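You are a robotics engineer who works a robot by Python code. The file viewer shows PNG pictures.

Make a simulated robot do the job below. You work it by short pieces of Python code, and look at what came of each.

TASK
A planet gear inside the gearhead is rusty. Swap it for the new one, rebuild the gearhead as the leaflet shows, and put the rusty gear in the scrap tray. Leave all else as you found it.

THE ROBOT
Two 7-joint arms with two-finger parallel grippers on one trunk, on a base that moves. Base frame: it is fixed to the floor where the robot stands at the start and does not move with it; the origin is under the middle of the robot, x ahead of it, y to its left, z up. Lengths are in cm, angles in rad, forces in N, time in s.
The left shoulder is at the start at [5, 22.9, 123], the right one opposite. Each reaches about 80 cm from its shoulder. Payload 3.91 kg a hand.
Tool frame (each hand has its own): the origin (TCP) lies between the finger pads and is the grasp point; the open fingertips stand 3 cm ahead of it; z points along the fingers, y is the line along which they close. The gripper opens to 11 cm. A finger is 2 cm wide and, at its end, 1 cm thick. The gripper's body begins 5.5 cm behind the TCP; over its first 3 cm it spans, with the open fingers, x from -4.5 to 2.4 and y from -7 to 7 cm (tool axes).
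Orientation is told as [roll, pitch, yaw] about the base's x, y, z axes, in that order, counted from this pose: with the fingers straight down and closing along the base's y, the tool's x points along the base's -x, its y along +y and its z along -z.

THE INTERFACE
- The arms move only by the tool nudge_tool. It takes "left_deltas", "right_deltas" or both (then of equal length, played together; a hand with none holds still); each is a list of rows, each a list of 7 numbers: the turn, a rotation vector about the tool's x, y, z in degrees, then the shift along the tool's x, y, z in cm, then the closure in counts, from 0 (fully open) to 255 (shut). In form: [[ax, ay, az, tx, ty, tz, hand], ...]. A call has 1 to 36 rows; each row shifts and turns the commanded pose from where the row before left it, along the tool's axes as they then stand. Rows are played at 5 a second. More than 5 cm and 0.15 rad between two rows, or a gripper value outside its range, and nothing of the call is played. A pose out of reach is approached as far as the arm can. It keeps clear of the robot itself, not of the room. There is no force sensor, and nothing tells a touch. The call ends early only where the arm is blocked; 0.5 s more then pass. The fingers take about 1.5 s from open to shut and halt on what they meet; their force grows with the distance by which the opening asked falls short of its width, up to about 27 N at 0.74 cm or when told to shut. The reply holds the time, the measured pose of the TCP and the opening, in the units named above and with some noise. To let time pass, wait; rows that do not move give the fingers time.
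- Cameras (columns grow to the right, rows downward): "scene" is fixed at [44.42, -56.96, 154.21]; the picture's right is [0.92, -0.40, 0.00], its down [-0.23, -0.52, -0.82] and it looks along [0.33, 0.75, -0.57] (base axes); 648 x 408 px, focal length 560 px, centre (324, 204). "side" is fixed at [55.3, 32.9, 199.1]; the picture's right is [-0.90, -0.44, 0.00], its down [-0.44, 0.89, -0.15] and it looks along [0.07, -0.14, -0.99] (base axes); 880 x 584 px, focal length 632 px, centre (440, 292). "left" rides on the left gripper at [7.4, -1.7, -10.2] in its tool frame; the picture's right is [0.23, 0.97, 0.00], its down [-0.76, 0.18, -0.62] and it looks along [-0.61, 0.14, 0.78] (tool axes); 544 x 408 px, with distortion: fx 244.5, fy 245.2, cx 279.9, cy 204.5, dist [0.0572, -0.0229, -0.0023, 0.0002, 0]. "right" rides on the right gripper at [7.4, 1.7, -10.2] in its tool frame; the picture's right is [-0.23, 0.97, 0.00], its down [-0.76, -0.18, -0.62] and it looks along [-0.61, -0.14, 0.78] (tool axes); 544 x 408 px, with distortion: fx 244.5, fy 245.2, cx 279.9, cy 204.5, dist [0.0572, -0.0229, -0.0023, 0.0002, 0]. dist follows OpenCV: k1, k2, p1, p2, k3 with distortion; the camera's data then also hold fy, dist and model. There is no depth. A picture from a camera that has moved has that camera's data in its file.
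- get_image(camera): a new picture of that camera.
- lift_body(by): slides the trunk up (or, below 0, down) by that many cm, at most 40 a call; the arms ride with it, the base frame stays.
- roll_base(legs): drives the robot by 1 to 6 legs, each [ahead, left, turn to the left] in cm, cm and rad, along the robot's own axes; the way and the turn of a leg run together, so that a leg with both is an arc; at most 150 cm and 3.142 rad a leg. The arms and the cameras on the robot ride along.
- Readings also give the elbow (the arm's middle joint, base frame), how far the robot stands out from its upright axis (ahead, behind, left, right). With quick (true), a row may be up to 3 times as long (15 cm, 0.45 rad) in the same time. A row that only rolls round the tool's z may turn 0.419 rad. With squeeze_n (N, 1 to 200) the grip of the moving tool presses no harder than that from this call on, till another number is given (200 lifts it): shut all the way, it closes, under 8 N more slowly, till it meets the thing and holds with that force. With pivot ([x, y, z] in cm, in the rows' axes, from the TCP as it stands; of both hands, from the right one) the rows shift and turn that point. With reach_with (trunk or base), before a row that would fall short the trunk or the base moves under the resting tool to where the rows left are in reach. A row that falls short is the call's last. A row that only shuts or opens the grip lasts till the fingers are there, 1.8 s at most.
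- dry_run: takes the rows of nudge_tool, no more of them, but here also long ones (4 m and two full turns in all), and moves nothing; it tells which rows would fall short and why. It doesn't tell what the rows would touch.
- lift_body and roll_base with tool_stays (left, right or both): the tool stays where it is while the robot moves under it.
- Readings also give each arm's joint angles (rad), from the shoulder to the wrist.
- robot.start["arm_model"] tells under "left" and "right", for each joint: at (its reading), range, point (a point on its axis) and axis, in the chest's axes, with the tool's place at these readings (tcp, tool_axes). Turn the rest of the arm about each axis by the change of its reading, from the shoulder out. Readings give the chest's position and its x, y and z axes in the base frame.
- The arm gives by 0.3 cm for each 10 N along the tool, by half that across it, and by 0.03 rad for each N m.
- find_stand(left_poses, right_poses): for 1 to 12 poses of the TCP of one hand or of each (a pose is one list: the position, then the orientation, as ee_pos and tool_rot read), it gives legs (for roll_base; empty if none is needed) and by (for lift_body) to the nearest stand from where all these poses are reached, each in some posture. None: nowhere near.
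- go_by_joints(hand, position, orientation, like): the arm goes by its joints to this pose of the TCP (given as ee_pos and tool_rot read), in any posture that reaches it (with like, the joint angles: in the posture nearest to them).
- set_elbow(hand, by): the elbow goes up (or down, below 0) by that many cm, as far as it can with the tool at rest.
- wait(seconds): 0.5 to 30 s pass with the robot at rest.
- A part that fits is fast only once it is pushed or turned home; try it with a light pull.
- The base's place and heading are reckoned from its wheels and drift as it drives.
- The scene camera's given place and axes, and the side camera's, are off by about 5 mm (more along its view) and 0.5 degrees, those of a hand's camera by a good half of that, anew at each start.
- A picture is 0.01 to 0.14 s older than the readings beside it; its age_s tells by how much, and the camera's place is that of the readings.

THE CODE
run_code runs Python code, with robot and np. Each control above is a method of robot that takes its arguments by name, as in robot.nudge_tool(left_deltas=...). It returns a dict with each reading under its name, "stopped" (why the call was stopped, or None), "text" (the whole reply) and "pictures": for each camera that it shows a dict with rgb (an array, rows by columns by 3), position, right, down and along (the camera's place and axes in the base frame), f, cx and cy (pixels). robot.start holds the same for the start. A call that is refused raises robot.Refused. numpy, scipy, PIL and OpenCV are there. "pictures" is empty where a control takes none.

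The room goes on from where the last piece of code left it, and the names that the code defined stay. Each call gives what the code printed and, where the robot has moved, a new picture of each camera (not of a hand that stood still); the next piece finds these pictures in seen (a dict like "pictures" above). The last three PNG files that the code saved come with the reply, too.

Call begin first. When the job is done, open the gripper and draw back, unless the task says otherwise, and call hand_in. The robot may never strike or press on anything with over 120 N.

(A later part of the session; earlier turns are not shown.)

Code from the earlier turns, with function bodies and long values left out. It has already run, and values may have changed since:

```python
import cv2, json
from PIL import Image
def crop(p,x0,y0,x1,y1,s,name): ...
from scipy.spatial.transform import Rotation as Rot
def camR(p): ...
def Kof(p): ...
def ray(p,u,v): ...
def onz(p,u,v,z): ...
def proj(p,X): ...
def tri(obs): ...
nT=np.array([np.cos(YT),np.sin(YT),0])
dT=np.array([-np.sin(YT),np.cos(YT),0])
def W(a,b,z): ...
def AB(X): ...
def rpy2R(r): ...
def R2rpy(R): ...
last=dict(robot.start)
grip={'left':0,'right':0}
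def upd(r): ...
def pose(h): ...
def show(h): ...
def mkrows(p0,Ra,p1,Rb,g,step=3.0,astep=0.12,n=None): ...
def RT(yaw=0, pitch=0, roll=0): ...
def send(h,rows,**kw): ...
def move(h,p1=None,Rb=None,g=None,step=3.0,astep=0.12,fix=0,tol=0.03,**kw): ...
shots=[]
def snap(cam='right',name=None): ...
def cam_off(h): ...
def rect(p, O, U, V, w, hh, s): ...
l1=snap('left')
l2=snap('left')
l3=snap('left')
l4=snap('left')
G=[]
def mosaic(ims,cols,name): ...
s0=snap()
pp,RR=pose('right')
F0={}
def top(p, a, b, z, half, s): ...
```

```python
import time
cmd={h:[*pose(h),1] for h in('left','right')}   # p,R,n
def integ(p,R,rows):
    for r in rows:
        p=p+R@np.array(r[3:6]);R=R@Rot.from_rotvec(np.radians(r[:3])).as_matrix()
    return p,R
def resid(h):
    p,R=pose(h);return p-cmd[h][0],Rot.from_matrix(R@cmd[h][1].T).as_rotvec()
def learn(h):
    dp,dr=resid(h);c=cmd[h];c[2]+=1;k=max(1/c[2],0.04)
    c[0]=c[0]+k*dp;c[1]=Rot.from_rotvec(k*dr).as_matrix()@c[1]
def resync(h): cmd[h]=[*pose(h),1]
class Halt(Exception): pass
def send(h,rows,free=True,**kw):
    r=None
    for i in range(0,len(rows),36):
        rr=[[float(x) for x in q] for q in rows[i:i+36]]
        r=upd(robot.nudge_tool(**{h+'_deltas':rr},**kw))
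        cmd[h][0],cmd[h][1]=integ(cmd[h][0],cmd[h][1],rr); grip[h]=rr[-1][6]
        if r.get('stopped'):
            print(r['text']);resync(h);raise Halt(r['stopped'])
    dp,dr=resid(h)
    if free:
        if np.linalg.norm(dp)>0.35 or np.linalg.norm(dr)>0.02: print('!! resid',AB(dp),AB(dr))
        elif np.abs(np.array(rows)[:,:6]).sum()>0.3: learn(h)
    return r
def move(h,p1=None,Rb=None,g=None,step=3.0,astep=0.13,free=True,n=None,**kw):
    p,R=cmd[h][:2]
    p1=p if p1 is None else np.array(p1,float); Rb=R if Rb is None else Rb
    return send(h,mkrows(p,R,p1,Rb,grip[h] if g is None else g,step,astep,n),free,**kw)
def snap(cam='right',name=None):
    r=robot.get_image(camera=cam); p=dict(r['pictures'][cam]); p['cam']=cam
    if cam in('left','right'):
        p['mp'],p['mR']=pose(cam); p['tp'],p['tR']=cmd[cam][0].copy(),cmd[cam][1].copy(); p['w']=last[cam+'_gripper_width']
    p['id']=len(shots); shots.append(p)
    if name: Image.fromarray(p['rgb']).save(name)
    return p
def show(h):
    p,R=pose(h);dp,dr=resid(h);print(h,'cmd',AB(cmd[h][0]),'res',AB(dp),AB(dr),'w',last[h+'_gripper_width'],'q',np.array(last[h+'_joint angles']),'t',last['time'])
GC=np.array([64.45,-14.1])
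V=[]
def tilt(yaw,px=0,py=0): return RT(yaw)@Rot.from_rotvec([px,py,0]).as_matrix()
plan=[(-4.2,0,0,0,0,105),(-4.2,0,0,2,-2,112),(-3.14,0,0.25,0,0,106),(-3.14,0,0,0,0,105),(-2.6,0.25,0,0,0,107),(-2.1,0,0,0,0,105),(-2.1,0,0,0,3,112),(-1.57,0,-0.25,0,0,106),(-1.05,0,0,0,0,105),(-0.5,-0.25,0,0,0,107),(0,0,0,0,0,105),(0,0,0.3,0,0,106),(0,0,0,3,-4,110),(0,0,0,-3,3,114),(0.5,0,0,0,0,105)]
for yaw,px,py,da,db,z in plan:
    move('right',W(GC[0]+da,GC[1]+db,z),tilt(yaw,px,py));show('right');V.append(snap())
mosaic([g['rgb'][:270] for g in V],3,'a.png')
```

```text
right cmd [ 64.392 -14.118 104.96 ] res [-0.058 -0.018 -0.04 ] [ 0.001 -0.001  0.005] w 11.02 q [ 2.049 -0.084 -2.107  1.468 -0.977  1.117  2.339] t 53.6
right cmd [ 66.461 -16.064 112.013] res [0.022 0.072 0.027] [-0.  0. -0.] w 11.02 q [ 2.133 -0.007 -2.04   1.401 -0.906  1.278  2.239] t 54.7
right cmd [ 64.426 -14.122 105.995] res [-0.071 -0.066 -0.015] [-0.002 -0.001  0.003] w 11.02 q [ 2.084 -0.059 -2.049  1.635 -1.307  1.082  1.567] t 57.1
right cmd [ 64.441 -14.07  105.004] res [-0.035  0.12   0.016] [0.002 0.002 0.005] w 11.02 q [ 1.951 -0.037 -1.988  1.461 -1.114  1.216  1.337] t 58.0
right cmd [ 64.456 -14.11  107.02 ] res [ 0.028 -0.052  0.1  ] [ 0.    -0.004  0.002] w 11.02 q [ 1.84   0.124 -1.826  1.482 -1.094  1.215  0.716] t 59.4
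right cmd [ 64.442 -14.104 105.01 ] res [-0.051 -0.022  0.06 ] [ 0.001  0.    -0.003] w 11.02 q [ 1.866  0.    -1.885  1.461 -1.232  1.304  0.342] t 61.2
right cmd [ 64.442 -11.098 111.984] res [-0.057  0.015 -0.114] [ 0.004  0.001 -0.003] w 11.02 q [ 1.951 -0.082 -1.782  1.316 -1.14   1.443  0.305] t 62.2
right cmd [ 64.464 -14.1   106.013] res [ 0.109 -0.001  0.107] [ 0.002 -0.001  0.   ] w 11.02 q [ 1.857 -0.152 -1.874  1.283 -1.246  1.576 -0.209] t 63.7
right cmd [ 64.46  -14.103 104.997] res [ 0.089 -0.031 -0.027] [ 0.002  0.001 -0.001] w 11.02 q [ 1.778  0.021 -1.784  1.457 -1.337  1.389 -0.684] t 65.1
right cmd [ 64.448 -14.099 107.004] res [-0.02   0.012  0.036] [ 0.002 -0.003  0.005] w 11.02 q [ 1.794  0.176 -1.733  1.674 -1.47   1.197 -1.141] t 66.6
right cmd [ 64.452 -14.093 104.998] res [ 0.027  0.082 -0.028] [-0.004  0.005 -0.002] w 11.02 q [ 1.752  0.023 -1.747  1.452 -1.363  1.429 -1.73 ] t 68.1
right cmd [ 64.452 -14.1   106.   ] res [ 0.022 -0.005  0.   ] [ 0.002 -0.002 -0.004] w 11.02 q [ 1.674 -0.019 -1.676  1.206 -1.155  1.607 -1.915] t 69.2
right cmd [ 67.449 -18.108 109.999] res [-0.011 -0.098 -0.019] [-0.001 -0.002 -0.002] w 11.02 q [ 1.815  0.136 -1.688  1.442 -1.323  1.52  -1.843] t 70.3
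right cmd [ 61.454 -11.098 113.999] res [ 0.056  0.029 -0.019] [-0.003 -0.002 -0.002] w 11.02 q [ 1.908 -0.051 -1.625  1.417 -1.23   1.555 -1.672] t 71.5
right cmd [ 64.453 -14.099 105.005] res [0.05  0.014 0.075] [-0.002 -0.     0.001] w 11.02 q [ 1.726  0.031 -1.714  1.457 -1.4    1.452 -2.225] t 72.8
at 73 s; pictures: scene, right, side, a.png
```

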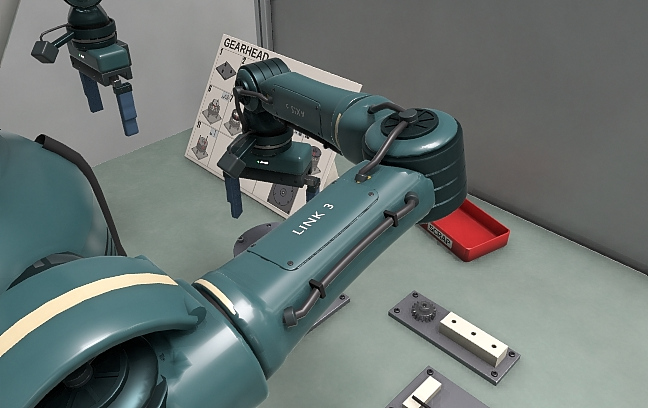

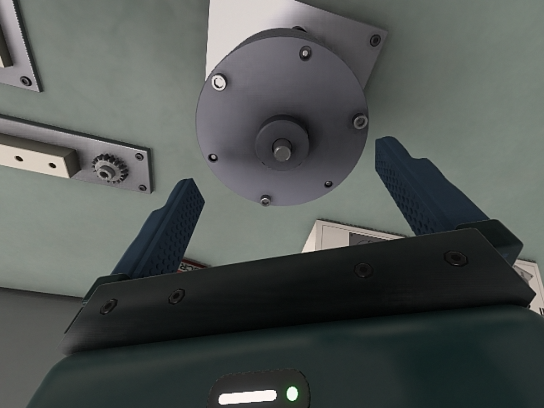

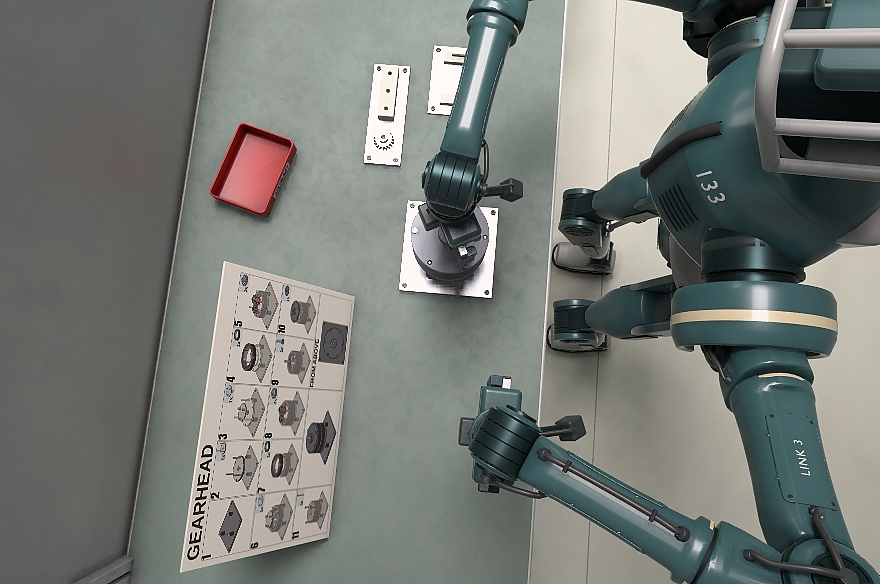

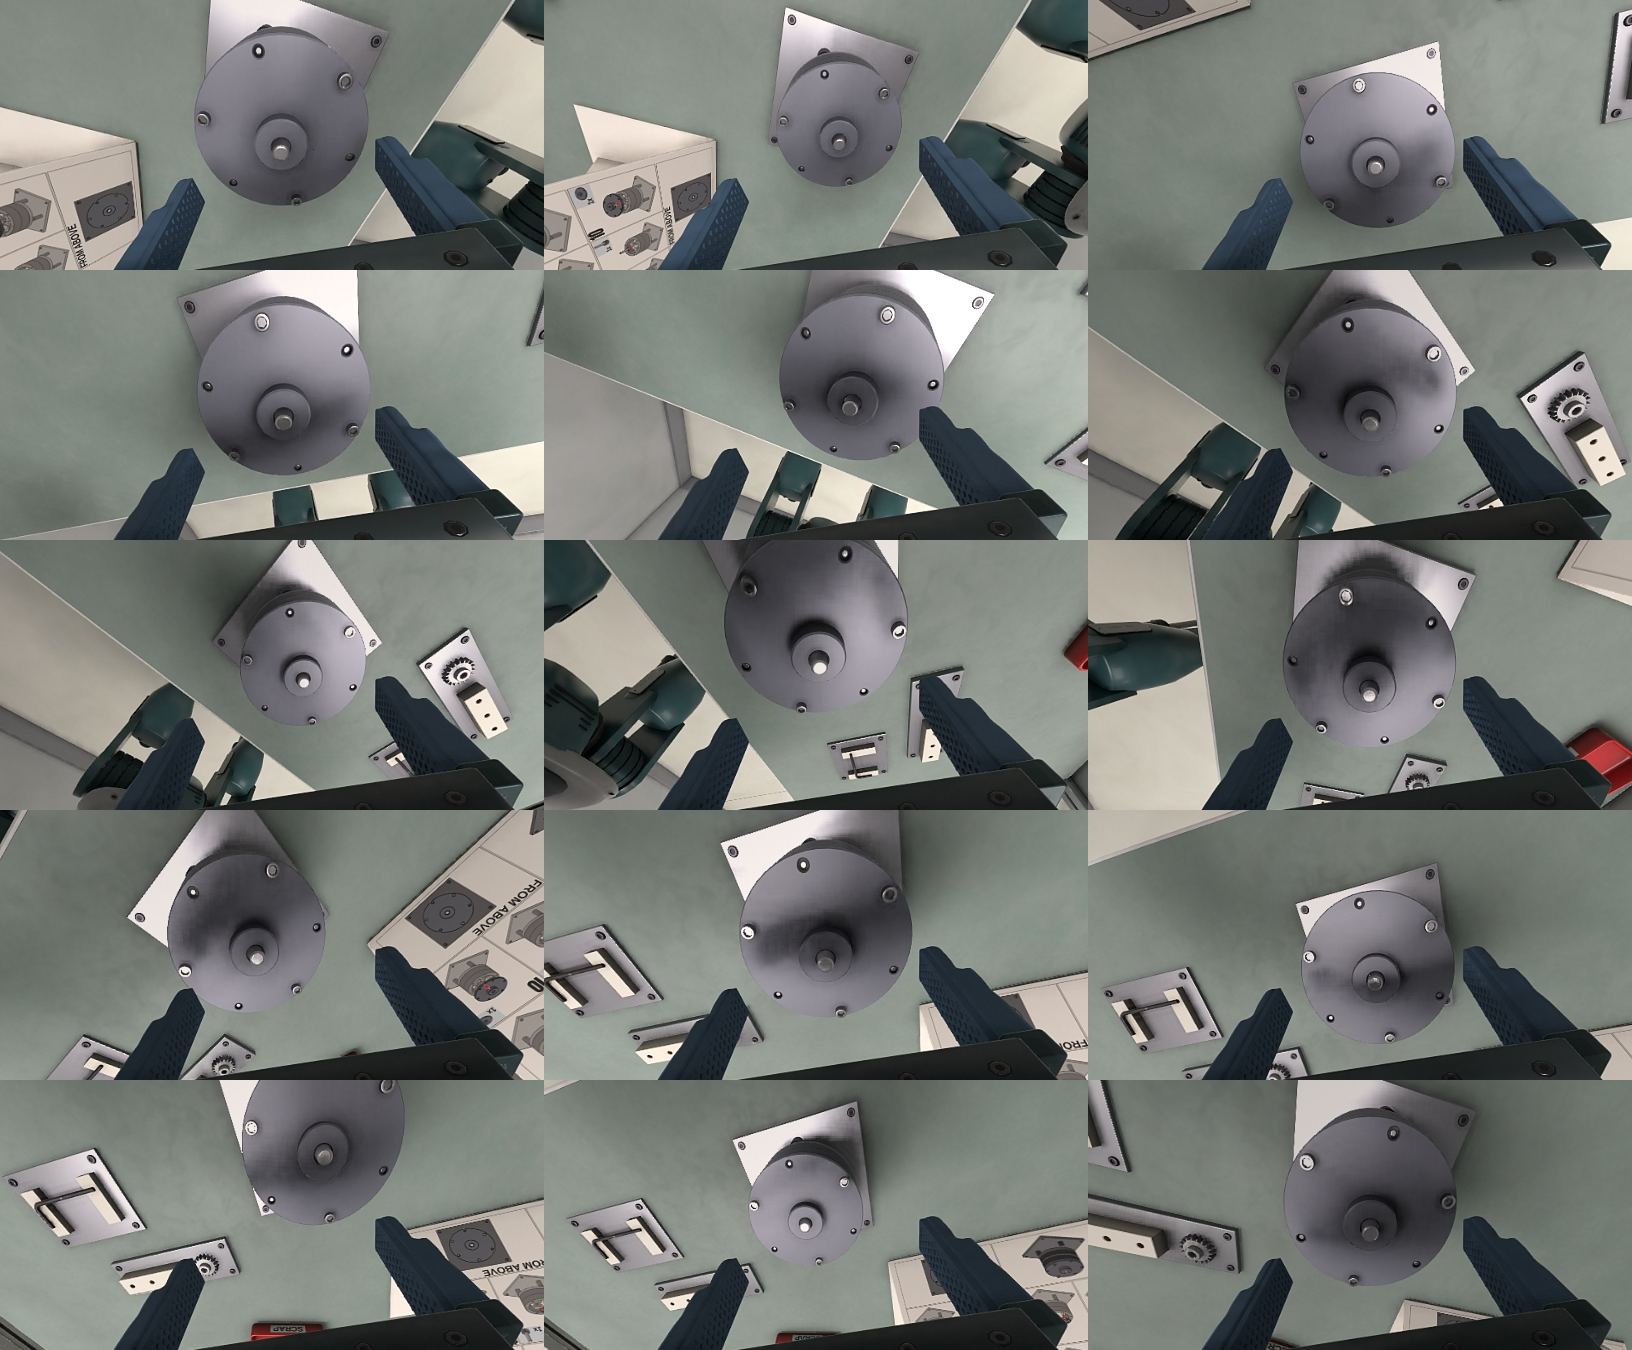

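```python
from scipy.optimize import least_squares
from scipy.ndimage import map_coordinates,gaussian_filter
def orth(M): U,_,Vt=np.linalg.svd(M);return U@Vt
mount={'right':[np.mean([g['mR'].T@(g['position']-g['mp']) for g in V],0),orth(np.mean([camR(g)@g['mR'] for g in V],0))],
       'left':[np.mean([g['mR'].T@(g['position']-g['mp']) for g in []] or [[7.4,-1.7,-10.24]],0),orth(np.mean([camR(g)@g['tR'] for g in (l1,l2,l3,l4)],0))]}
mount0={k:[v[0].copy(),v[1].copy()] for k,v in mount.items()}
print(mount)
def cal(p,m=None,d=None):
    if p['cam'] not in mount: return p
    t,Rc=m or mount[p['cam']];tp,tR=p['tp'],p['tR']
    if d is None: d=p.get('d')
    if d is not None: tp=tp+d[:3];tR=Rot.from_rotvec(d[3:]).as_matrix()@tR
    q=dict(p);M=Rc@tR.T;q['position']=tp+tR@t;q['right'],q['down'],q['along']=M;return q
def circ(C,r,th): return np.array(C)+r*(np.cos(th)[:,None]*nT+np.sin(th)[:,None]*dT)
def fimg(p):
    if 'fi' not in p: p['fi']=gaussian_filter(np.sqrt(p['rgb'].astype(float)+4),(0.5,0.5,0))
    return p['fi']
def samp(p,uv):
    I=fimg(p);return np.stack([map_coordinates(I[...,c],[uv[:,1],uv[:,0]],order=1,mode='nearest') for c in range(3)],-1)
# mask of the open right gripper
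gm=np.zeros((408,544),np.uint8)
cv2.fillPoly(gm,[np.array([(0,408),(55,345),(95,278),(115,268),(150,212),(180,178),(193,176),(207,202),(180,270),(405,235),(374,165),(374,137),(392,134),(412,156),(430,156),(490,218),(525,238),(544,300),(544,408)])],1)
gmask={'right':cv2.dilate(gm,np.ones((7,7),np.uint8))}
def vis(p,uv):
    u=np.round(uv).astype(int);ok=(u[:,0]>2)&(u[:,0]<541)&(u[:,1]>2)&(u[:,1]<405)
    if p['cam'] in gmask: ok[ok]&=gmask[p['cam']][u[ok,1],u[ok,0]]==0
    return ok
def edges(q,C,r,n=60,rng=2.5,th=None):
    # edge points (pixels) near a level circle
    th=np.linspace(0,2*np.pi,n,endpoint=False) if th is None else th
    uv=proj(q,circ(C,r,th));tg=proj(q,circ(C,r,th+1e-3))-uv;nn=np.stack([tg[:,1],-tg[:,0]],1);nn/=np.linalg.norm(nn,axis=1)[:,None]
    ss=np.arange(-rng-0.5,rng+0.51,0.125);pts=uv[:,None]+ss[None,:,None]*nn[:,None]
    I=samp(q,pts.reshape(-1,2)).reshape(len(th),len(ss),3);gr=np.linalg.norm(I[:,8:]-I[:,:-8],axis=2);s2=ss[4:-4]
    k=gr.argmax(1);ok=vis(q,uv)&(k>0)&(k<len(s2)-1)&(gr.max(1)>0.45)
    w=np.clip(gr-0.7*gr.max(1,keepdims=True),0,None)*(np.abs(s2[None]-s2[k][:,None])<1.2);sp=(w*s2).sum(1)/(w.sum(1)+1e-9)
    return (uv+sp[:,None]*nn)[ok]
def rays(q,uv):
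    x=cv2.undistortPoints(np.array(uv,float).reshape(-1,1,2),Kof(q),np.array(q.get('dist',np.zeros(5)),float))[:,0]
    return np.c_[x,np.ones(len(x))]
def cres(q,xn,C,r):
    d=xn@camR(q);o=q['position'];X=o+d*((C[2]-o[2])/d[:,2])[:,None]
    return (np.linalg.norm((X-C)[:,:2],axis=1)-r)*244/np.linalg.norm(X-o,axis=1)
def lidmodel(x):
    a,b,zl,Rl_,zb,Rb_,zs,rs,Rs,ph,rh=x;L=[(W(a,b,zl),Rl_,120),(W(a,b,zb),Rb_,40)]
    for k in range(3):
        t=ph+k*2*np.pi/3;L.append((W(a+Rs*np.cos(t),b+Rs*np.sin(t),zs),rs,20))
        t+=np.pi/3;L.append((W(a+Rs*np.cos(t),b+Rs*np.sin(t),zl),rh,20))
    return L
xl=np.array([64.45,-14.1,98.15,6.15,99.3,1.9,98.65,0.425,5.53,0.02,0.37])
def overlay(q,curves,box,s,name=None):
    x0,y0,x1,y1=box;im=np.array(Image.fromarray(q['rgb'][y0:y1,x0:x1]).resize(((x1-x0)*s,(y1-y0)*s),Image.BICUBIC))
    for X in curves:
        for u in proj(q,X): cv2.circle(im,(int(round((u[0]-x0+0.5)*s-0.5)),int(round((u[1]-y0+0.5)*s-0.5))),1,(255,0,0),-1)
    if name: Image.fromarray(im).save(name)
    return im
def mcurves(L): return [circ(C,r,np.linspace(0,6.283,max(12,n//2),endpoint=False)) for C,r,n in L]
mosaic([overlay(cal(V[i]),mcurves(lidmodel(xl)),(180,10,390,220),3) for i in (0,3,8,10)],2,'a.png')
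```

```text
{'right': [array([  7.387,   1.706, -10.242]), array([[-0.227,  0.974, -0.001],
       [-0.761, -0.178, -0.623],
       [-0.607, -0.141,  0.782]])], 'left': [array([  7.4 ,  -1.7 , -10.24]), array([[ 0.227,  0.974,  0.   ],
       [-0.761,  0.178, -0.624],
       [-0.608,  0.142,  0.781]])]}
at 73 s; pictures: a.png
```

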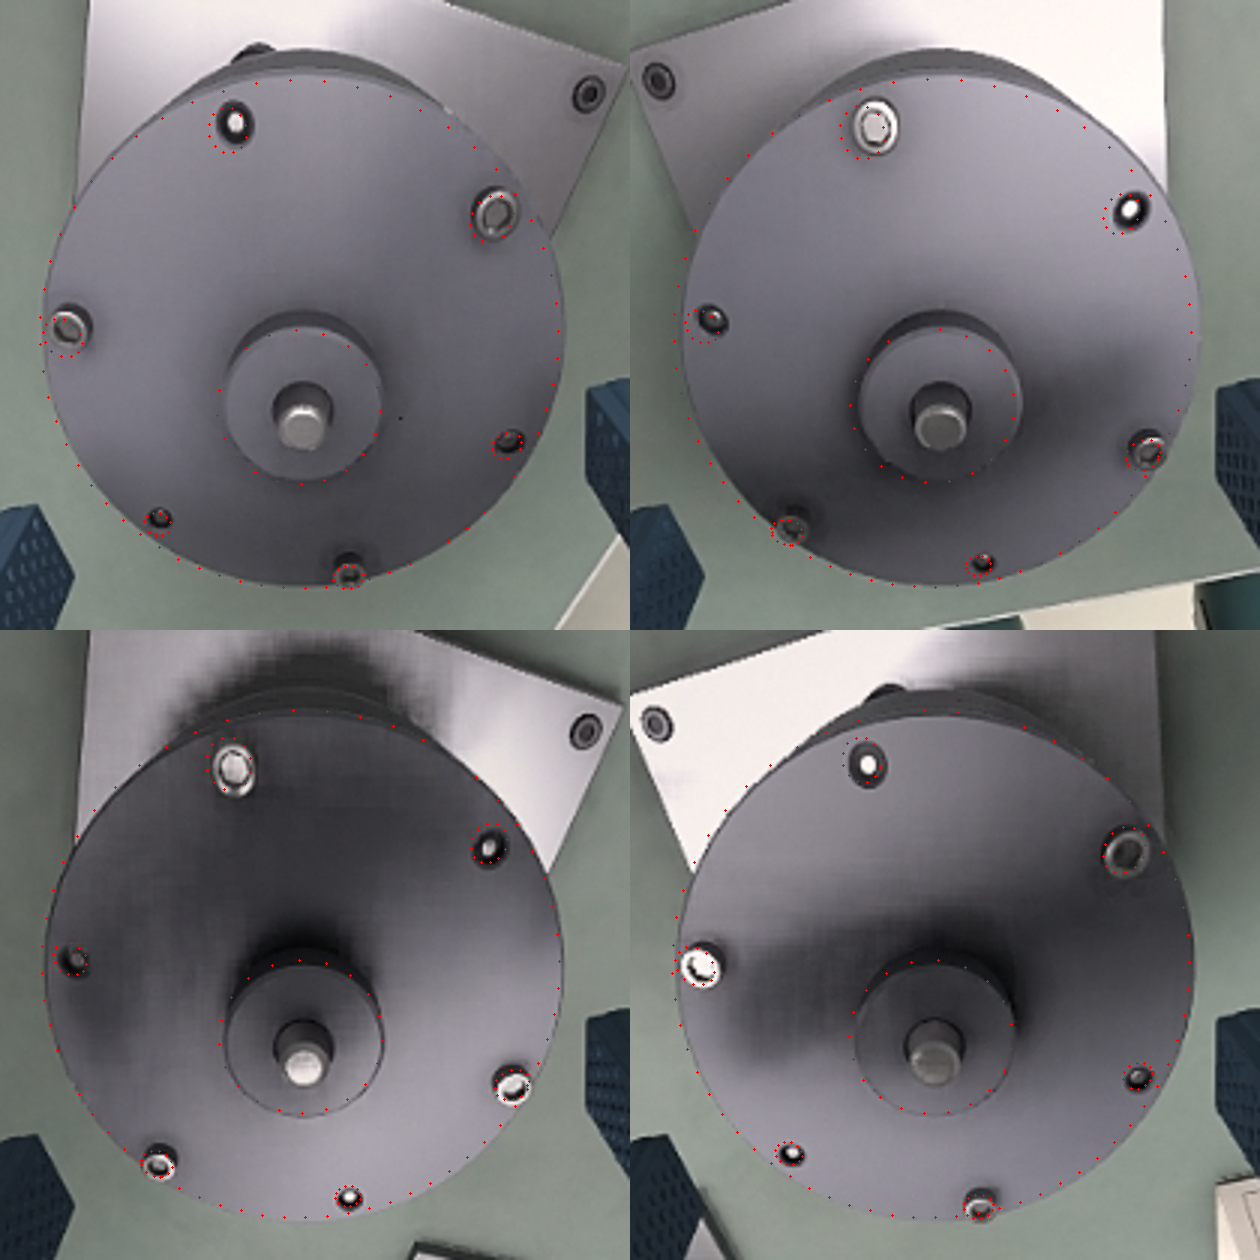

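```python
b1=tri([(V[3],191,36),(V[5],379,100),(V[1],228+0,141),(V[2],214,90)][:1]+[(V[2],214,90),(V[0],376,41)]);print(AB(b1[0]),b1[1])
def boltmodel(x):
    a,b,z,h,ph,r=x;return [(W(a+h*np.cos(ph+np.pi/4+k*np.pi/2),b+h*np.sin(ph+np.pi/4+k*np.pi/2),z),r,16) for k in range(4)]
def mnt(h,x): return [mount0[h][0]+x[:3],Rot.from_rotvec(x[3:6]).as_matrix()@mount0[h][1]]
def BA(views,h,x0,model,fixm=False,iters=(3,2,1.5,1.2),sp=0.03,sr=0.001,xm=None,fixx=False,verbose=True):
    nx=len(x0);x=np.r_[x0,np.zeros(6) if xm is None else xm,np.zeros(6*len(views))];xm0=x[nx:nx+6].copy()
    for rng in iters:
        m=mnt(h,x[nx:nx+6]);L=model(x[:nx]);E=[]
        for i,v in enumerate(views):
            q=cal(v,m,x[nx+6+6*i:nx+12+6*i]);e=[]
            for C,r,n in L:
                u=edges(q,C,r,n,rng if r>1 else min(rng,2));e.append(rays(q,u) if len(u)>3 else None)
            E.append(e)
        def f(x):
            m=mnt(h,x[nx:nx+6]);L=model(x[:nx]);o=[]
            for i,v in enumerate(views):
                d=x[nx+6+6*i:nx+12+6*i];q=cal(v,m,d)
                for (C,r,n),e in zip(L,E[i]):
                    if e is not None:
                        z=cres(q,e,C,r);o.append(np.sign(z)*np.sqrt(np.log1p((z/0.4)**2))*0.5)
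                o.append(d[:3]/sp);o.append(d[3:]/sr)
            o.append((x[nx:nx+6]-xm0)*1e4 if fixm else x[nx:nx+6]/np.array([.3,.3,.3,.006,.006,.006]))
            o.append((x[:nx]-x0)*(1e3 if fixx else 1))
            return np.concatenate(o)
        s=least_squares(f,x,x_scale='jac',max_nfev=12);x=s.x
        if verbose: print(rng,s.cost,len(s.fun),x[:nx],x[nx:nx+6])
    return x[:nx],x[nx:nx+6],x[nx+6:].reshape(-1,6)
ab=AB(b1[0]);xb=np.array([64.45,-14.1,ab[2],np.hypot(ab[0]-64.45,ab[1]+14.1),0.02,0.5])
mosaic([overlay(cal(V[i]),mcurves(boltmodel(xb)),(160,0,410,160),3) for i in (1,2,6,13)],2,'a.png')
```

```text
[ 70.481 -20.071 128.942] [1.616, 2.456, 1.373]
at 73 s; pictures: a.png
```

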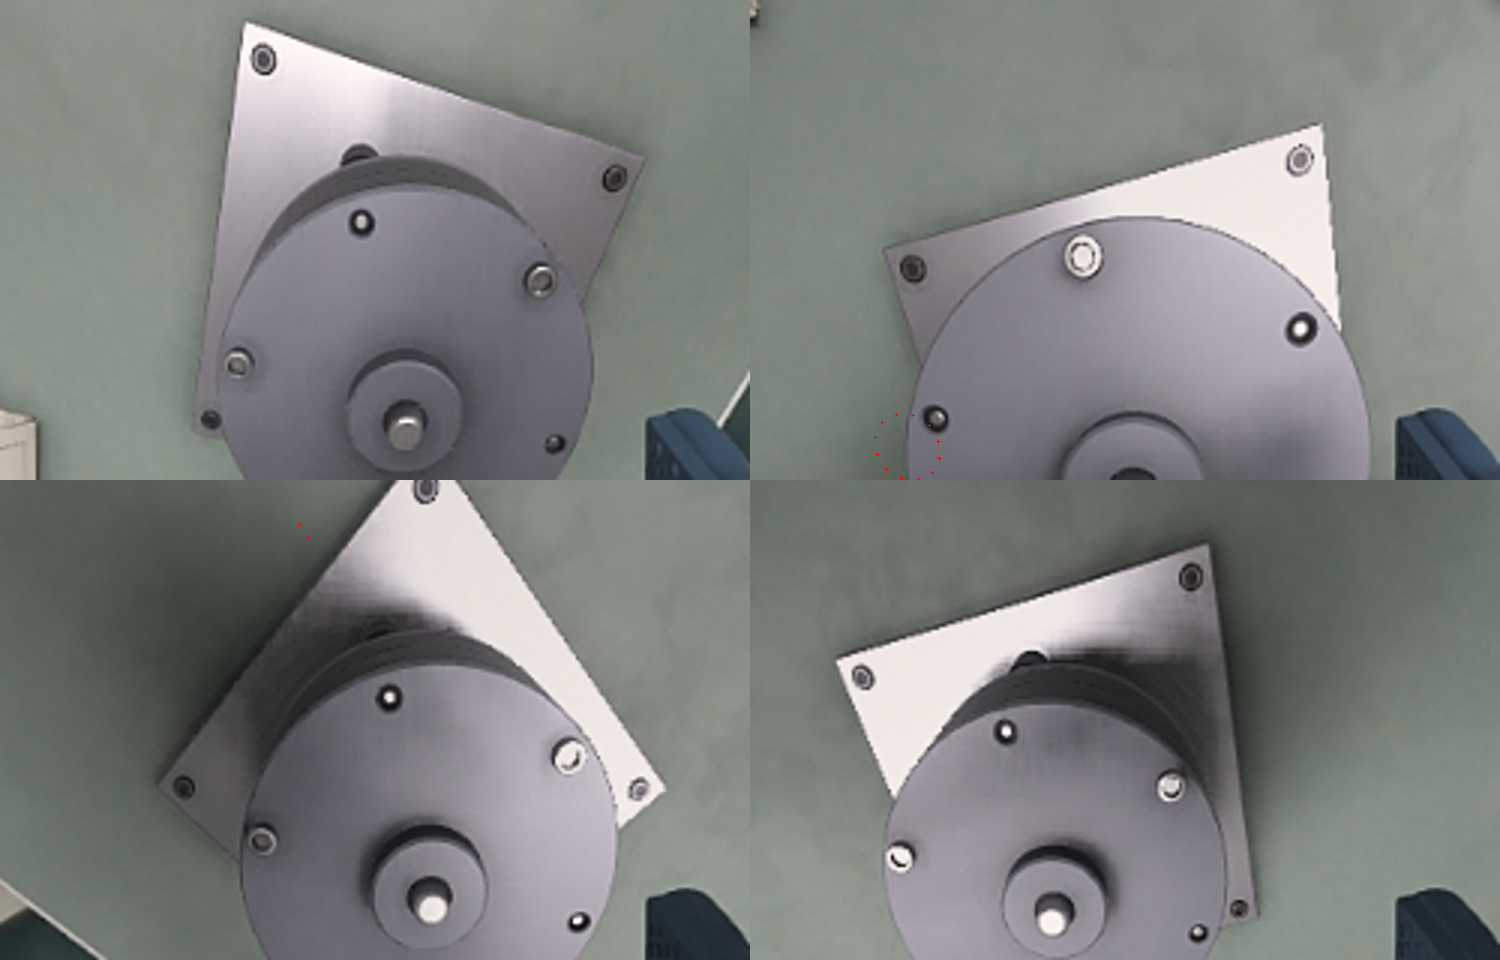

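```python
for i,us in [(1,[(247.5,19.5),(365,59),(230,139.5)]),(6,[(221.3,102.5),(301.7,2.5),(373,103.2)]),(13,[(197.3,66),(306.7,32.3),(322.8,142.5)])]:
    print([AB(onz(cal(V[i]),*u,87.1))[:2] for u in us])
t0=time.time()
x1,xm,dv=BA(V,'right',xl,lidmodel,iters=(3.5,2.5));print(time.time()-t0);print(dv)
mount['right']=mnt('right',xm)
for i,us in [(1,[(247.5,19.5),(365,59),(230,139.5)]),(6,[(221.3,102.5),(301.7,2.5),(373,103.2)]),(13,[(197.3,66),(306.7,32.3),(322.8,142.5)])]:
    print([AB(onz(cal(V[i]),*u,87.1))[:2] for u in us])
```

```text
[array([ 71.685, -20.952]), array([ 57.056, -21.219]), array([71.462, -6.339])]
[array([56.801, -7.519]), array([71.391, -7.215]), array([ 71.73 , -21.879])]
[array([ 57.764, -21.425]), array([57.474, -6.789]), array([72.105, -6.489])]
3.5 490.3034547163315 3445 [ 64.447 -14.148  97.336   6.439  98.571   1.954  97.775   0.399   5.743   0.017   0.35 ] [ 0.155  0.062 -0.016 -0.009  0.005  0.002]
2.5 443.04660042328175 3728 [ 64.448 -14.155  97.158   6.486  98.455   1.957  97.582   0.383   5.766   0.015   0.345] [ 0.113 -0.     0.008 -0.014  0.004  0.001]
24.596837520599365
[[-0.06   0.032  0.006  0.     0.001  0.   ]
 [-0.039 -0.008 -0.025 -0.     0.     0.   ]
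 [-0.005  0.031 -0.002  0.    -0.    -0.   ]
 [-0.039  0.033  0.061  0.     0.     0.   ]
 [ 0.047 -0.02  -0.011 -0.    -0.001  0.   ]
 [ 0.012  0.017  0.017  0.    -0.    -0.   ]
 [-0.008  0.032 -0.014  0.001 -0.    -0.   ]
 [ 0.071  0.009  0.017 -0.    -0.001  0.   ]
 [ 0.012  0.03  -0.04   0.    -0.    -0.   ]
 [ 0.041  0.003  0.027 -0.    -0.001 -0.   ]
 [-0.05  -0.035 -0.031 -0.     0.001 -0.   ]
 [-0.017 -0.017 -0.02  -0.     0.    -0.   ]
 [ 0.02  -0.03  -0.02  -0.001 -0.     0.   ]
 [-0.    -0.03   0.017 -0.001 -0.    -0.   ]
 [ 0.016 -0.045  0.021 -0.    -0.     0.   ]]
[array([ 72.006, -21.487]), array([ 57.416, -21.739]), array([71.788, -6.964])]
[array([57.137, -6.954]), array([71.684, -6.674]), array([ 71.992, -21.25 ])]
[array([ 57.096, -21.433]), array([56.827, -6.816]), array([71.337, -6.553])]
at 73 s; pictures: none, as the robot has not moved
```

```python
full=lambda x: lidmodel(x[:11])+boltmodel(np.r_[x[:2],x[11:]])
xf=np.r_[x1,86.9,10.38,0.019,0.48]
t0=time.time()
xf,xm,dv=BA(V,'right',xf,full,iters=(2.5,2,1.5,1.2),xm=xm);print(time.time()-t0);print(dv*[1,1,1,1000,1000,1000])
mount['right']=mnt('right',xm)
mosaic([overlay(cal(V[i],d=dv[i]),mcurves(full(xf)),(170,10,400,220),3) for i in (0,3,8,13)],2,'a.png')
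```

```text
2.5 466.8640242745863 4038 [ 64.447 -14.155  97.118   6.502  98.401   1.961  97.525   0.382   5.785   0.015   0.34   86.322  10.501   0.016   0.493] [ 0.165 -0.044  0.017 -0.013  0.001  0.001]
2 464.4387915225804 4087 [ 64.448 -14.154  97.12    6.496  98.416   1.962  97.52    0.378   5.778   0.016   0.343  86.229  10.517   0.016   0.491] [ 0.158 -0.069  0.031 -0.013  0.     0.001]
1.5 365.54326789917917 4030 [ 64.449 -14.155  97.111   6.496  98.431   1.959  97.537   0.381   5.773   0.016   0.354  86.2    10.524   0.016   0.494] [ 0.124 -0.075  0.036 -0.014  0.     0.002]
1.2 285.9455947897194 3958 [ 64.449 -14.156  97.1     6.5    98.443   1.96   97.542   0.382   5.772   0.017   0.36   86.188  10.527   0.017   0.496] [ 0.107 -0.08   0.038 -0.015  0.     0.002]
58.942286014556885
[[-0.059  0.027  0.011  0.242  0.254  0.623]
 [-0.037 -0.004 -0.025 -0.482  0.355 -0.082]
 [-0.001  0.03   0.006  0.159  0.02   0.267]
 [-0.051  0.025  0.042  0.282  0.705  0.36 ]
 [ 0.051 -0.027 -0.015 -0.319 -0.766  0.163]
 [ 0.019  0.02   0.023  0.489 -0.355 -0.474]
 [-0.026  0.04  -0.013  0.703  0.334 -0.46 ]
 [ 0.073  0.01   0.01   0.14  -0.823  0.449]
 [ 0.011  0.04  -0.034  0.502 -0.255 -0.116]
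 [ 0.048 -0.001  0.019 -0.027 -0.777  0.367]
 [-0.048 -0.033 -0.032 -0.582  0.759 -0.257]
 [-0.019 -0.014 -0.012  0.412  0.029 -0.779]
 [ 0.018 -0.027 -0.009 -0.586 -0.47   0.225]
 [ 0.004 -0.044  0.015 -0.949 -0.669 -0.538]
 [ 0.018 -0.041  0.015 -0.498 -0.135  0.175]]
at 73 s; pictures: a.png
```

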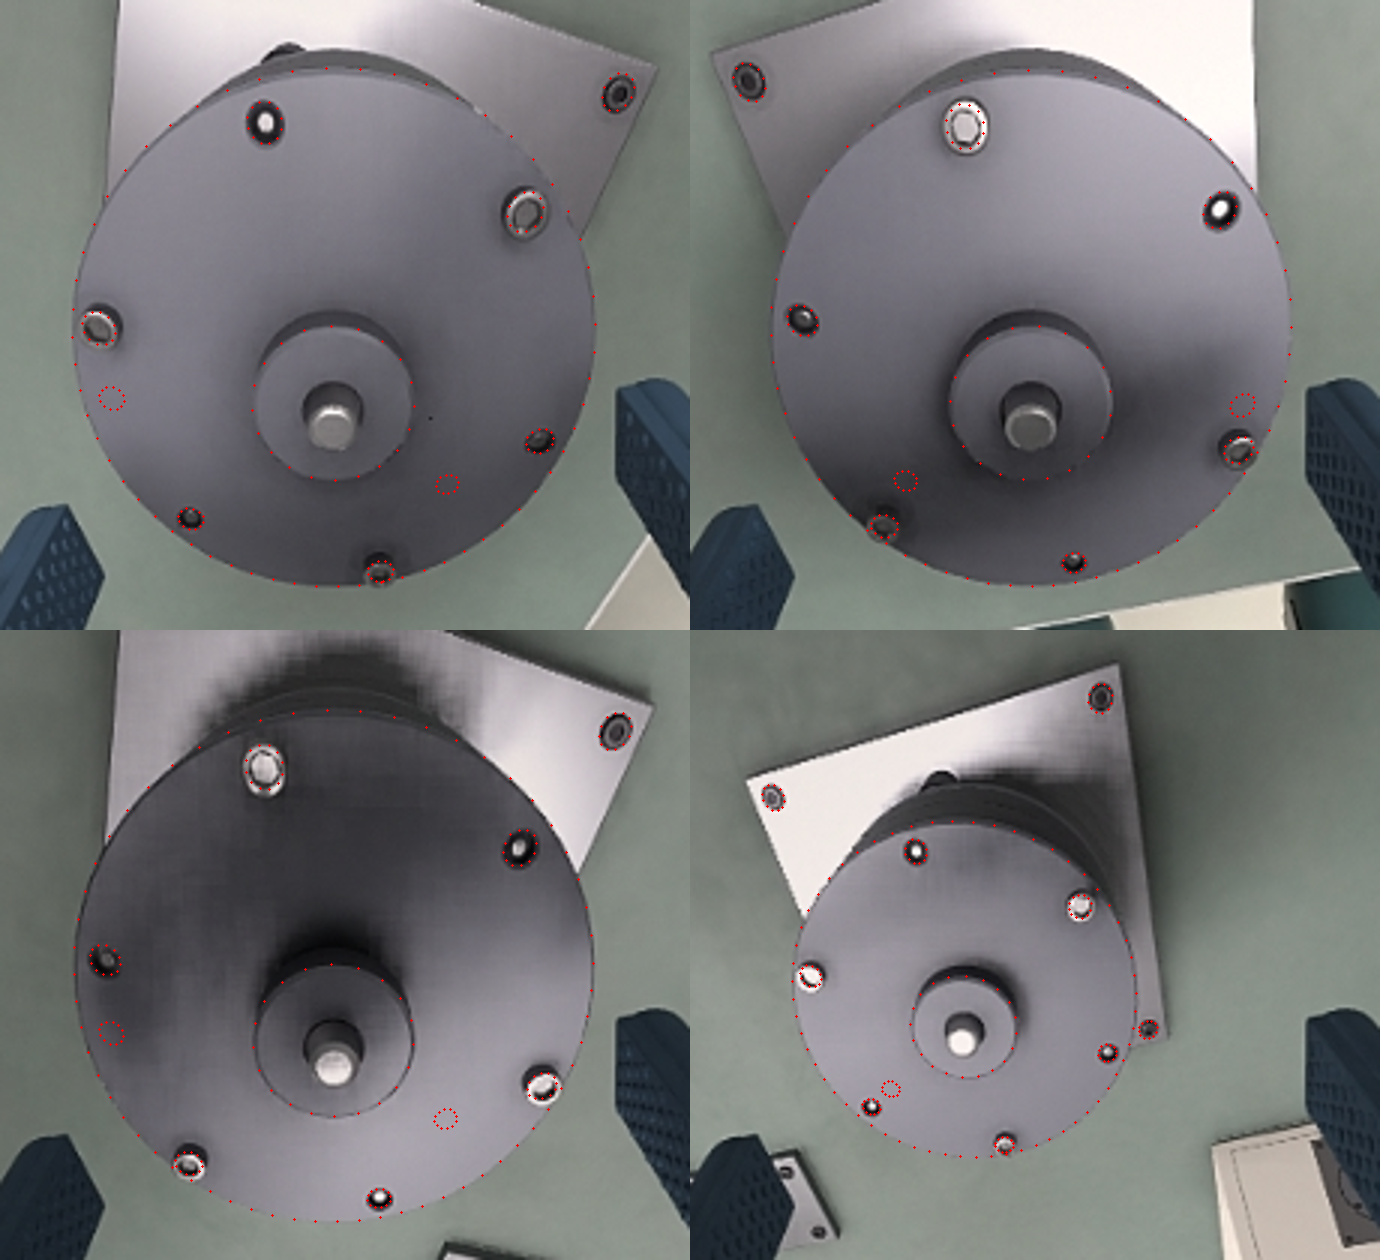

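```python
HB=W(78,-42,89)
move('right',W(70,-32,108),RT(0))
H=[]
plan=[(0,0,0,0,0,98),(0,0,0,-3,2,104),(0,0,0.3,0,0,97),(0.3,0.2,-0.3,-1,0,101),(-0.6,-0.3,0,0,0,98),(-1.57,0,0,0,0,97),(-1.57,0,0.25,0,0,104),(-1.57,0.3,-0.2,-3,-3,100),(-2.3,0,0,0,0,98),(-3.14,0,0,0,0,97),(-3.14,0,-0.35,-2,0,100),(-3.14,0.25,0,-2,3,106),(-3.9,0,0,0,0,98),(-4.6,0,0,0,0,97),(-4.6,-0.3,0.1,-2,0,102)]
for yaw,px,py,da,db,z in plan:
    move('right',W(78+da,-42+db,z),tilt(yaw,px,py));show('right');H.append(snap())
mosaic([g['rgb'][:270] for g in H],3,'a.png')
```

```text
right cmd [ 78.004 -42.     98.003] res [0.061 0.008 0.047] [-0.001  0.    -0.001] w 11.02 q [ 1.611  0.578 -1.829  1.29  -1.471  1.353 -2.433] t 76.4
right cmd [ 74.999 -40.006 103.998] res [-0.014 -0.117 -0.028] [-0.002 -0.002 -0.001] w 11.02 q [ 1.724  0.623 -1.796  1.471 -1.435  1.45  -2.304] t 77.5
right cmd [ 78.001 -42.003  96.998] res [ 0.016 -0.055 -0.048] [0.001 0.005 0.001] w 11.02 q [ 1.532  0.384 -1.805  0.873 -1.293  1.627 -2.662] t 78.5
right cmd [ 77.001 -42.001 101.01 ] res [ 0.017 -0.029  0.21 ] [-0.002 -0.007  0.004] w 11.02 q [ 1.759  0.689 -1.955  1.682 -1.826  1.199 -2.363] t 80.0
right cmd [ 78.001 -41.997  98.001] res [0.031 0.062 0.019] [ 0.001  0.002 -0.004] w 11.02 q [ 1.567  0.759 -1.773  1.461 -1.464  1.079 -1.855] t 81.9
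right cmd [ 77.996 -41.998  97.003] res [-0.087  0.047  0.067] [ 0.     0.003 -0.002] w 11.02 q [ 1.609  0.565 -1.871  1.281 -1.456  1.316 -0.864] t 83.9
right cmd [ 78.    -41.999 104.005] res [-0.     0.033  0.115] [0.001 0.001 0.008] w 11.02 q [ 1.651  0.689 -1.723  1.312 -1.278  1.349 -0.983] t 85.1
right cmd [ 75.001 -44.994  99.998] res [ 0.014  0.141 -0.038] [-0.003 -0.    -0.001] w 11.02 q [ 1.646  0.475 -1.904  1.127 -1.363  1.695 -0.941] t 86.8
right cmd [ 77.998 -41.994  98.001] res [-0.046  0.154  0.019] [ 0.001 -0.002 -0.005] w 11.02 q [ 1.651  0.567 -1.904  1.293 -1.422  1.312 -0.129] t 88.7
right cmd [ 78.001 -41.996  97.005] res [0.028 0.105 0.115] [-0.001 -0.002 -0.003] w 11.02 q [ 1.674  0.552 -1.967  1.292 -1.388  1.269  0.707] t 90.5
right cmd [ 75.999 -42.    100.005] res [-0.025 -0.006  0.115] [ 0.    -0.006 -0.003] w 11.02 q [ 1.653  0.433 -1.922  1.007 -1.157  1.641  0.534] t 91.5
right cmd [ 75.996 -38.996 106.003] res [-0.1    0.094  0.077] [-0.002 -0.003  0.002] w 11.02 q [ 1.763  0.679 -1.808  1.433 -1.222  1.311  0.705] t 93.3
right cmd [ 78.002 -42.     97.997] res [ 0.046 -0.006 -0.067] [-0.001  0.004  0.002] w 11.02 q [ 1.721  0.545 -2.011  1.292 -1.339  1.267  1.452] t 95.7
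right cmd [ 78.004 -42.006  97.002] res [ 0.106 -0.143  0.058] [ 0.001  0.003 -0.004] w 11.02 q [ 1.719  0.536 -2.044  1.286 -1.323  1.234  2.152] t 97.3
right cmd [ 76.    -42.003 101.998] res [-0.002 -0.077 -0.058] [-0.001 -0.001 -0.003] w 11.02 q [ 1.749  0.394 -2.044  1.08  -1.171  1.614  2.066] t 98.8
at 99 s; pictures: scene, right, side, a.png
```

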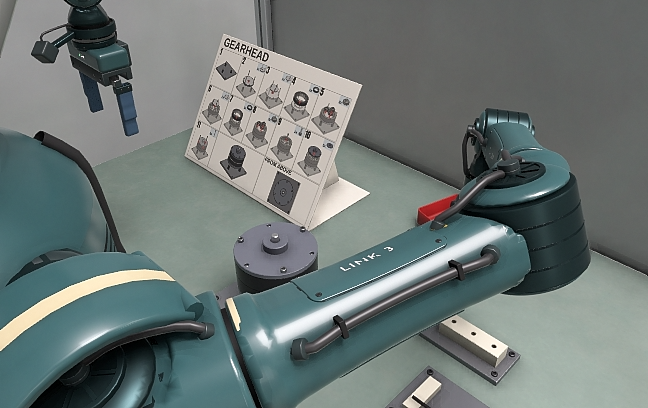

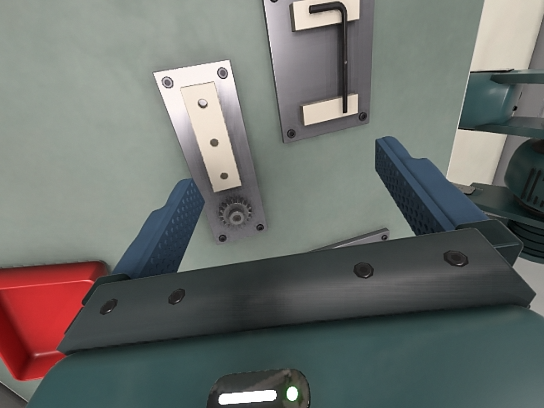

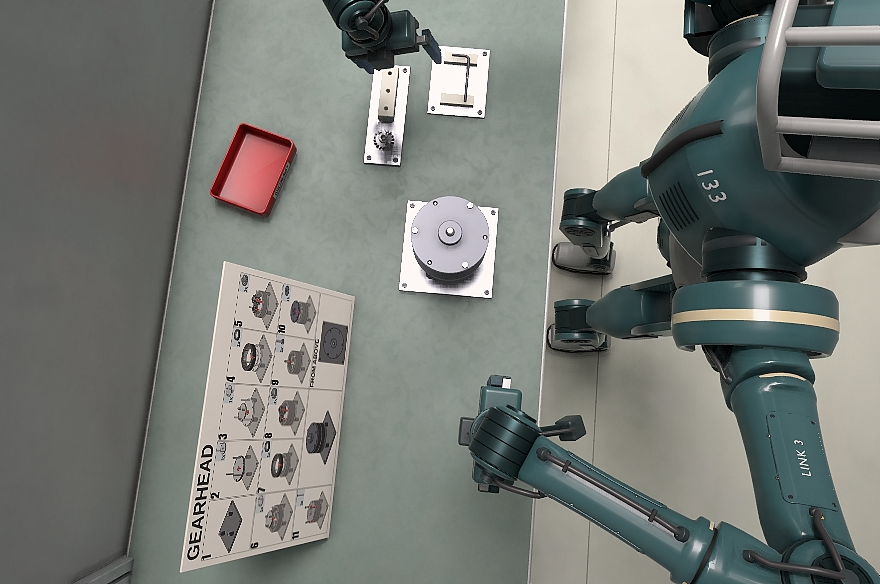

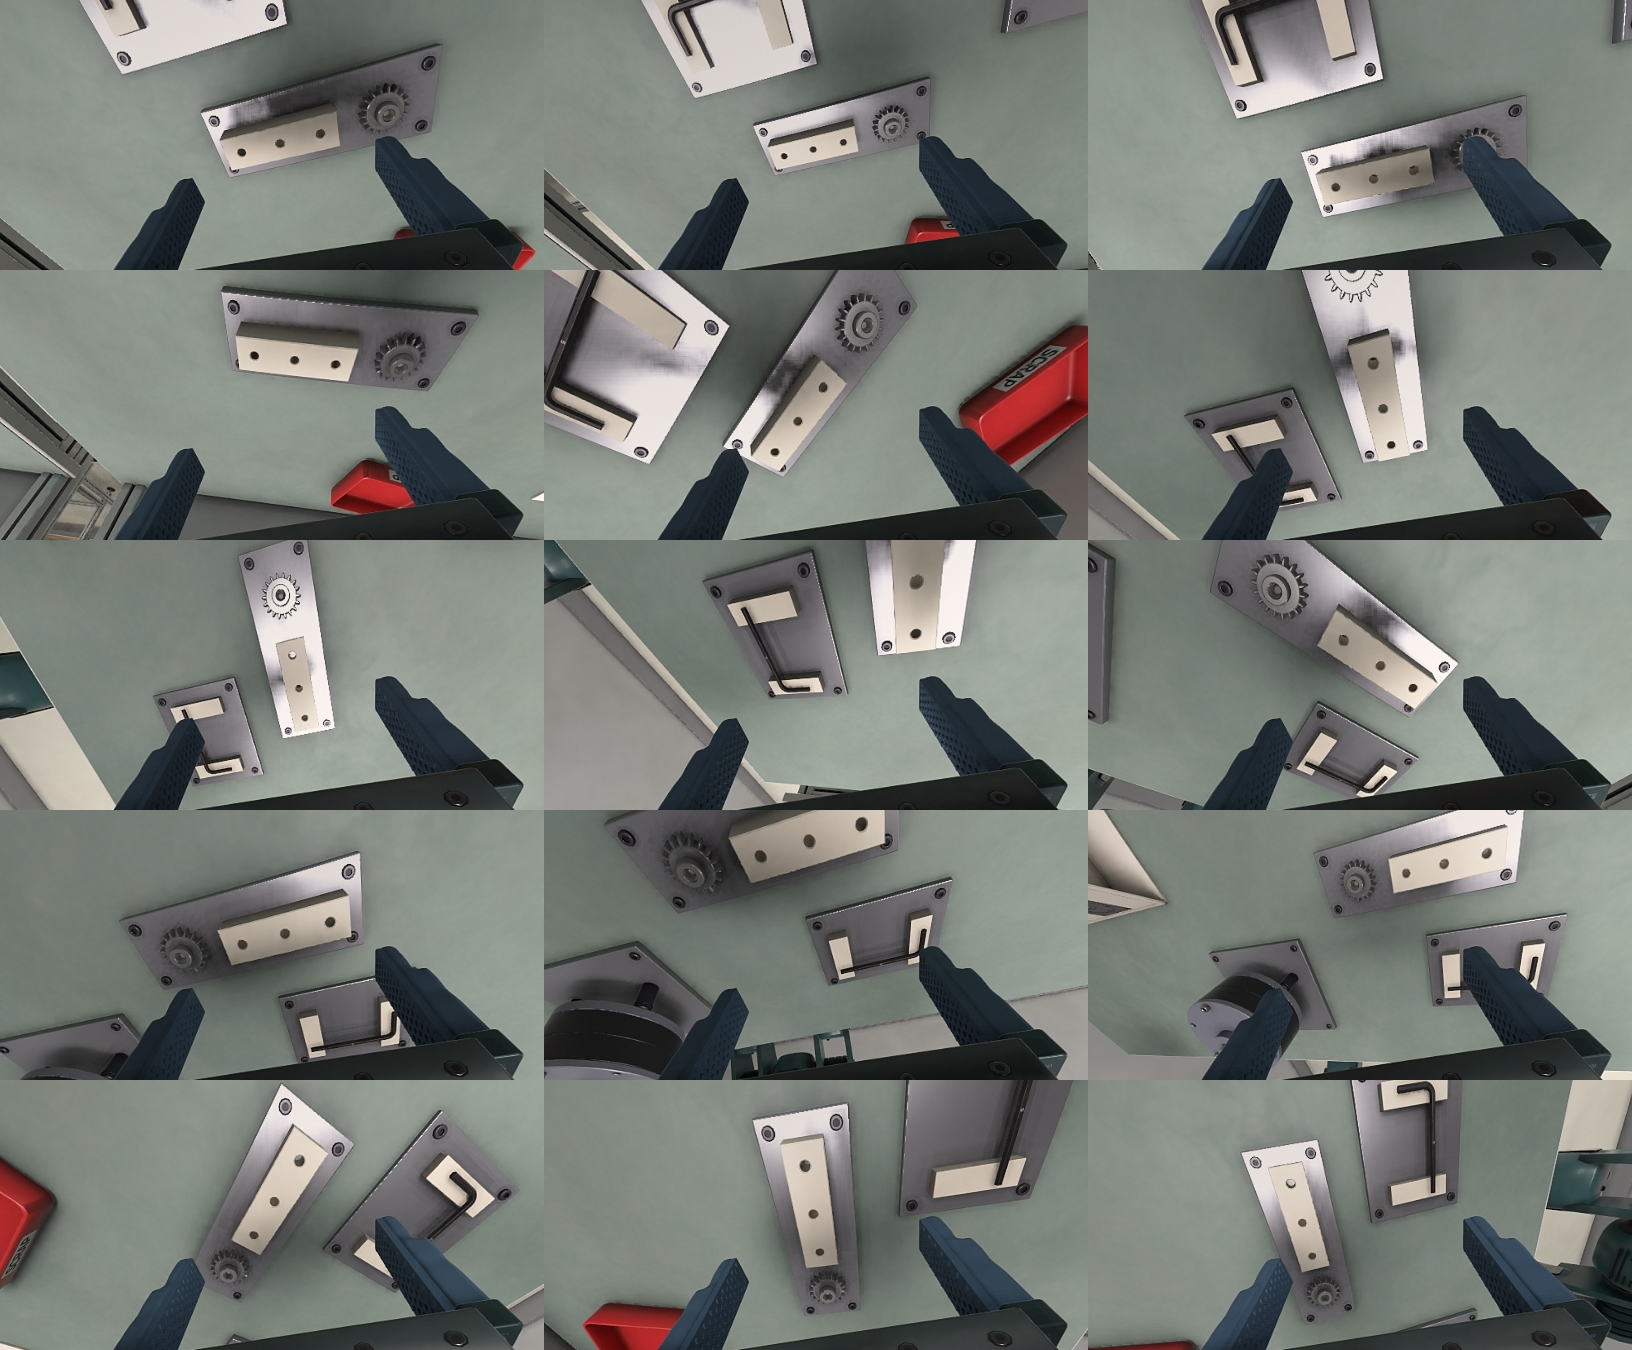

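```python
c=lambda i:cal(H[i])
h1=tri([(c(0),241.5,152),(c(9),330,112),(c(13),261,85)]);h3=tri([(c(0),320,133),(c(9),242,134),(c(13),275.5,172)]);print(AB(h1[0]),h1[1],AB(h3[0]),h3[1])
rb=[AB(onz(c(0),*u,86.2)) for u in [(215,121),(429,63),(421,125),(234,170)]];print(rb)
kb=[AB(onz(c(5),*u,86.2)) for u in [(110,153),(199,130),(243,226)]]+[AB(onz(c(2),152,104,86.2))];print(kb)
kb=[AB(onz(c(7),*u,86.2)) for u in [(171,45),(260,29),(293,150),(228,154)]];print(kb)
```

```text
[ 78.999 -45.84   88.496] [0.054, 0.079, 0.028] [ 78.866 -38.942  88.506] [0.031, 0.075, 0.053]
[array([ 76.628, -47.755,  86.2  ]), array([ 76.319, -29.937,  86.2  ]), array([ 81.225, -29.917,  86.2  ]), array([ 81.693, -47.8  ,  86.2  ])]
[array([ 62.1  , -41.055,  86.2  ]), array([ 70.916, -40.776,  86.2  ]), array([ 71.051, -52.434,  86.2  ]), array([ 70.744, -52.762,  86.2  ])]
[array([ 62.224, -40.758,  86.2  ]), array([ 70.725, -41.046,  86.2  ]), array([ 70.855, -52.674,  86.2  ]), array([ 62.244, -52.844,  86.2  ])]
at 99 s; pictures: none, as the robot has not moved
```

```python
def rectpts(a,b,ph,ha,hb): 
    c,s=np.cos(ph),np.sin(ph);return [(a+c*u-s*v,b+s*u+c*v) for u,v in[(-ha,-hb),(-ha,hb),(ha,hb),(ha,-hb)]]
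def rackmodel(x):
    a,b,z,ph,d,r, a2,b2,z2,ha,hb,r2, a3,b3,ph3,ha3,hb3=x
    L=[(W(a-np.sin(ph)*k*d,b+np.cos(ph)*k*d,z),r,24) for k in(-1,0,1)]
    L+=[(W(u,v,z2),r2,16) for u,v in rectpts(a2,b2,ph,ha,hb)]
    L+=[(W(u,v,z2),r2,16) for u,v in rectpts(a3,b3,ph3,ha3,hb3)]
    return L
xr=np.array([78.93,-42.39,88.5,0.018,3.45,0.33, 78.95,-38.85,86.0,2.5,8.95,0.5, 66.5,-46.8,0.016,4.35,5.9])
t0=time.time()
xr,xm2,dv2=BA(H,'right',xr,rackmodel,iters=(2,2,1.5,1.2),xm=xm);print(time.time()-t0);print(dv2*[1,1,1,1000,1000,1000])
mosaic([overlay(cal(H[i],mnt('right',xm2),dv2[i]),mcurves(rackmodel(xr)),(90,0,450,250),2) for i in (0,5,8,9,12,14)],2,'a.png')
```

```text
2 153.8806251080594 2164 [ 78.96  -42.404  88.122   0.02    3.522   0.372  78.903 -38.856  85.848   2.521   9.065   0.498  66.259 -46.949   0.017   4.443   5.937] [ 0.398 -0.025  0.008 -0.009 -0.     0.003]
2 167.97739690388346 2343 [ 78.966 -42.406  88.103   0.021   3.528   0.375  78.891 -38.859  85.851   2.523   9.073   0.501  66.211 -47.005   0.019   4.461   5.913] [ 0.424  0.002 -0.01  -0.008  0.     0.004]
1.5 135.74242582620704 2285 [ 78.966 -42.405  88.102   0.021   3.528   0.374  78.89  -38.862  85.868   2.522   9.071   0.505  66.224 -46.998   0.019   4.451   5.909] [ 0.436  0.006 -0.004 -0.007  0.     0.004]
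1.2 113.35476723142641 2251 [ 78.966 -42.405  88.096   0.021   3.53    0.375  78.89  -38.863  85.88    2.522   9.073   0.509  66.232 -46.992   0.02    4.449   5.907] [ 0.448  0.006 -0.001 -0.007  0.     0.004]
53.26852893829346
[[ 0.006 -0.017  0.002 -0.275 -0.085  0.198]
 [-0.012 -0.019 -0.006 -0.39   0.205  0.08 ]
 [-0.015  0.035 -0.031  0.466  0.163 -0.07 ]
 [ 0.035  0.019  0.038  0.22  -0.594  0.429]
 [ 0.028 -0.002  0.016  0.028 -0.31  -0.138]
 [-0.03  -0.023  0.013 -0.586  0.402  0.384]
 [-0.006  0.009 -0.002  0.139  0.141  0.923]
 [-0.004  0.02  -0.019  0.346  0.059  0.028]
 [ 0.017  0.009  0.001  0.053 -0.184 -0.472]
 [-0.024  0.04  -0.003  0.279  0.188 -0.342]
 [ 0.035  0.007  0.021  0.024 -0.262 -0.7  ]
 [-0.013 -0.012 -0.002 -0.137  0.076 -0.16 ]
 [-0.015 -0.022 -0.006 -0.549  0.224  0.099]
 [ 0.005 -0.049 -0.015 -0.579  0.069 -0.228]
 [-0.007  0.005 -0.006 -0.121  0.11  -0.122]]
at 99 s; pictures: a.png
```

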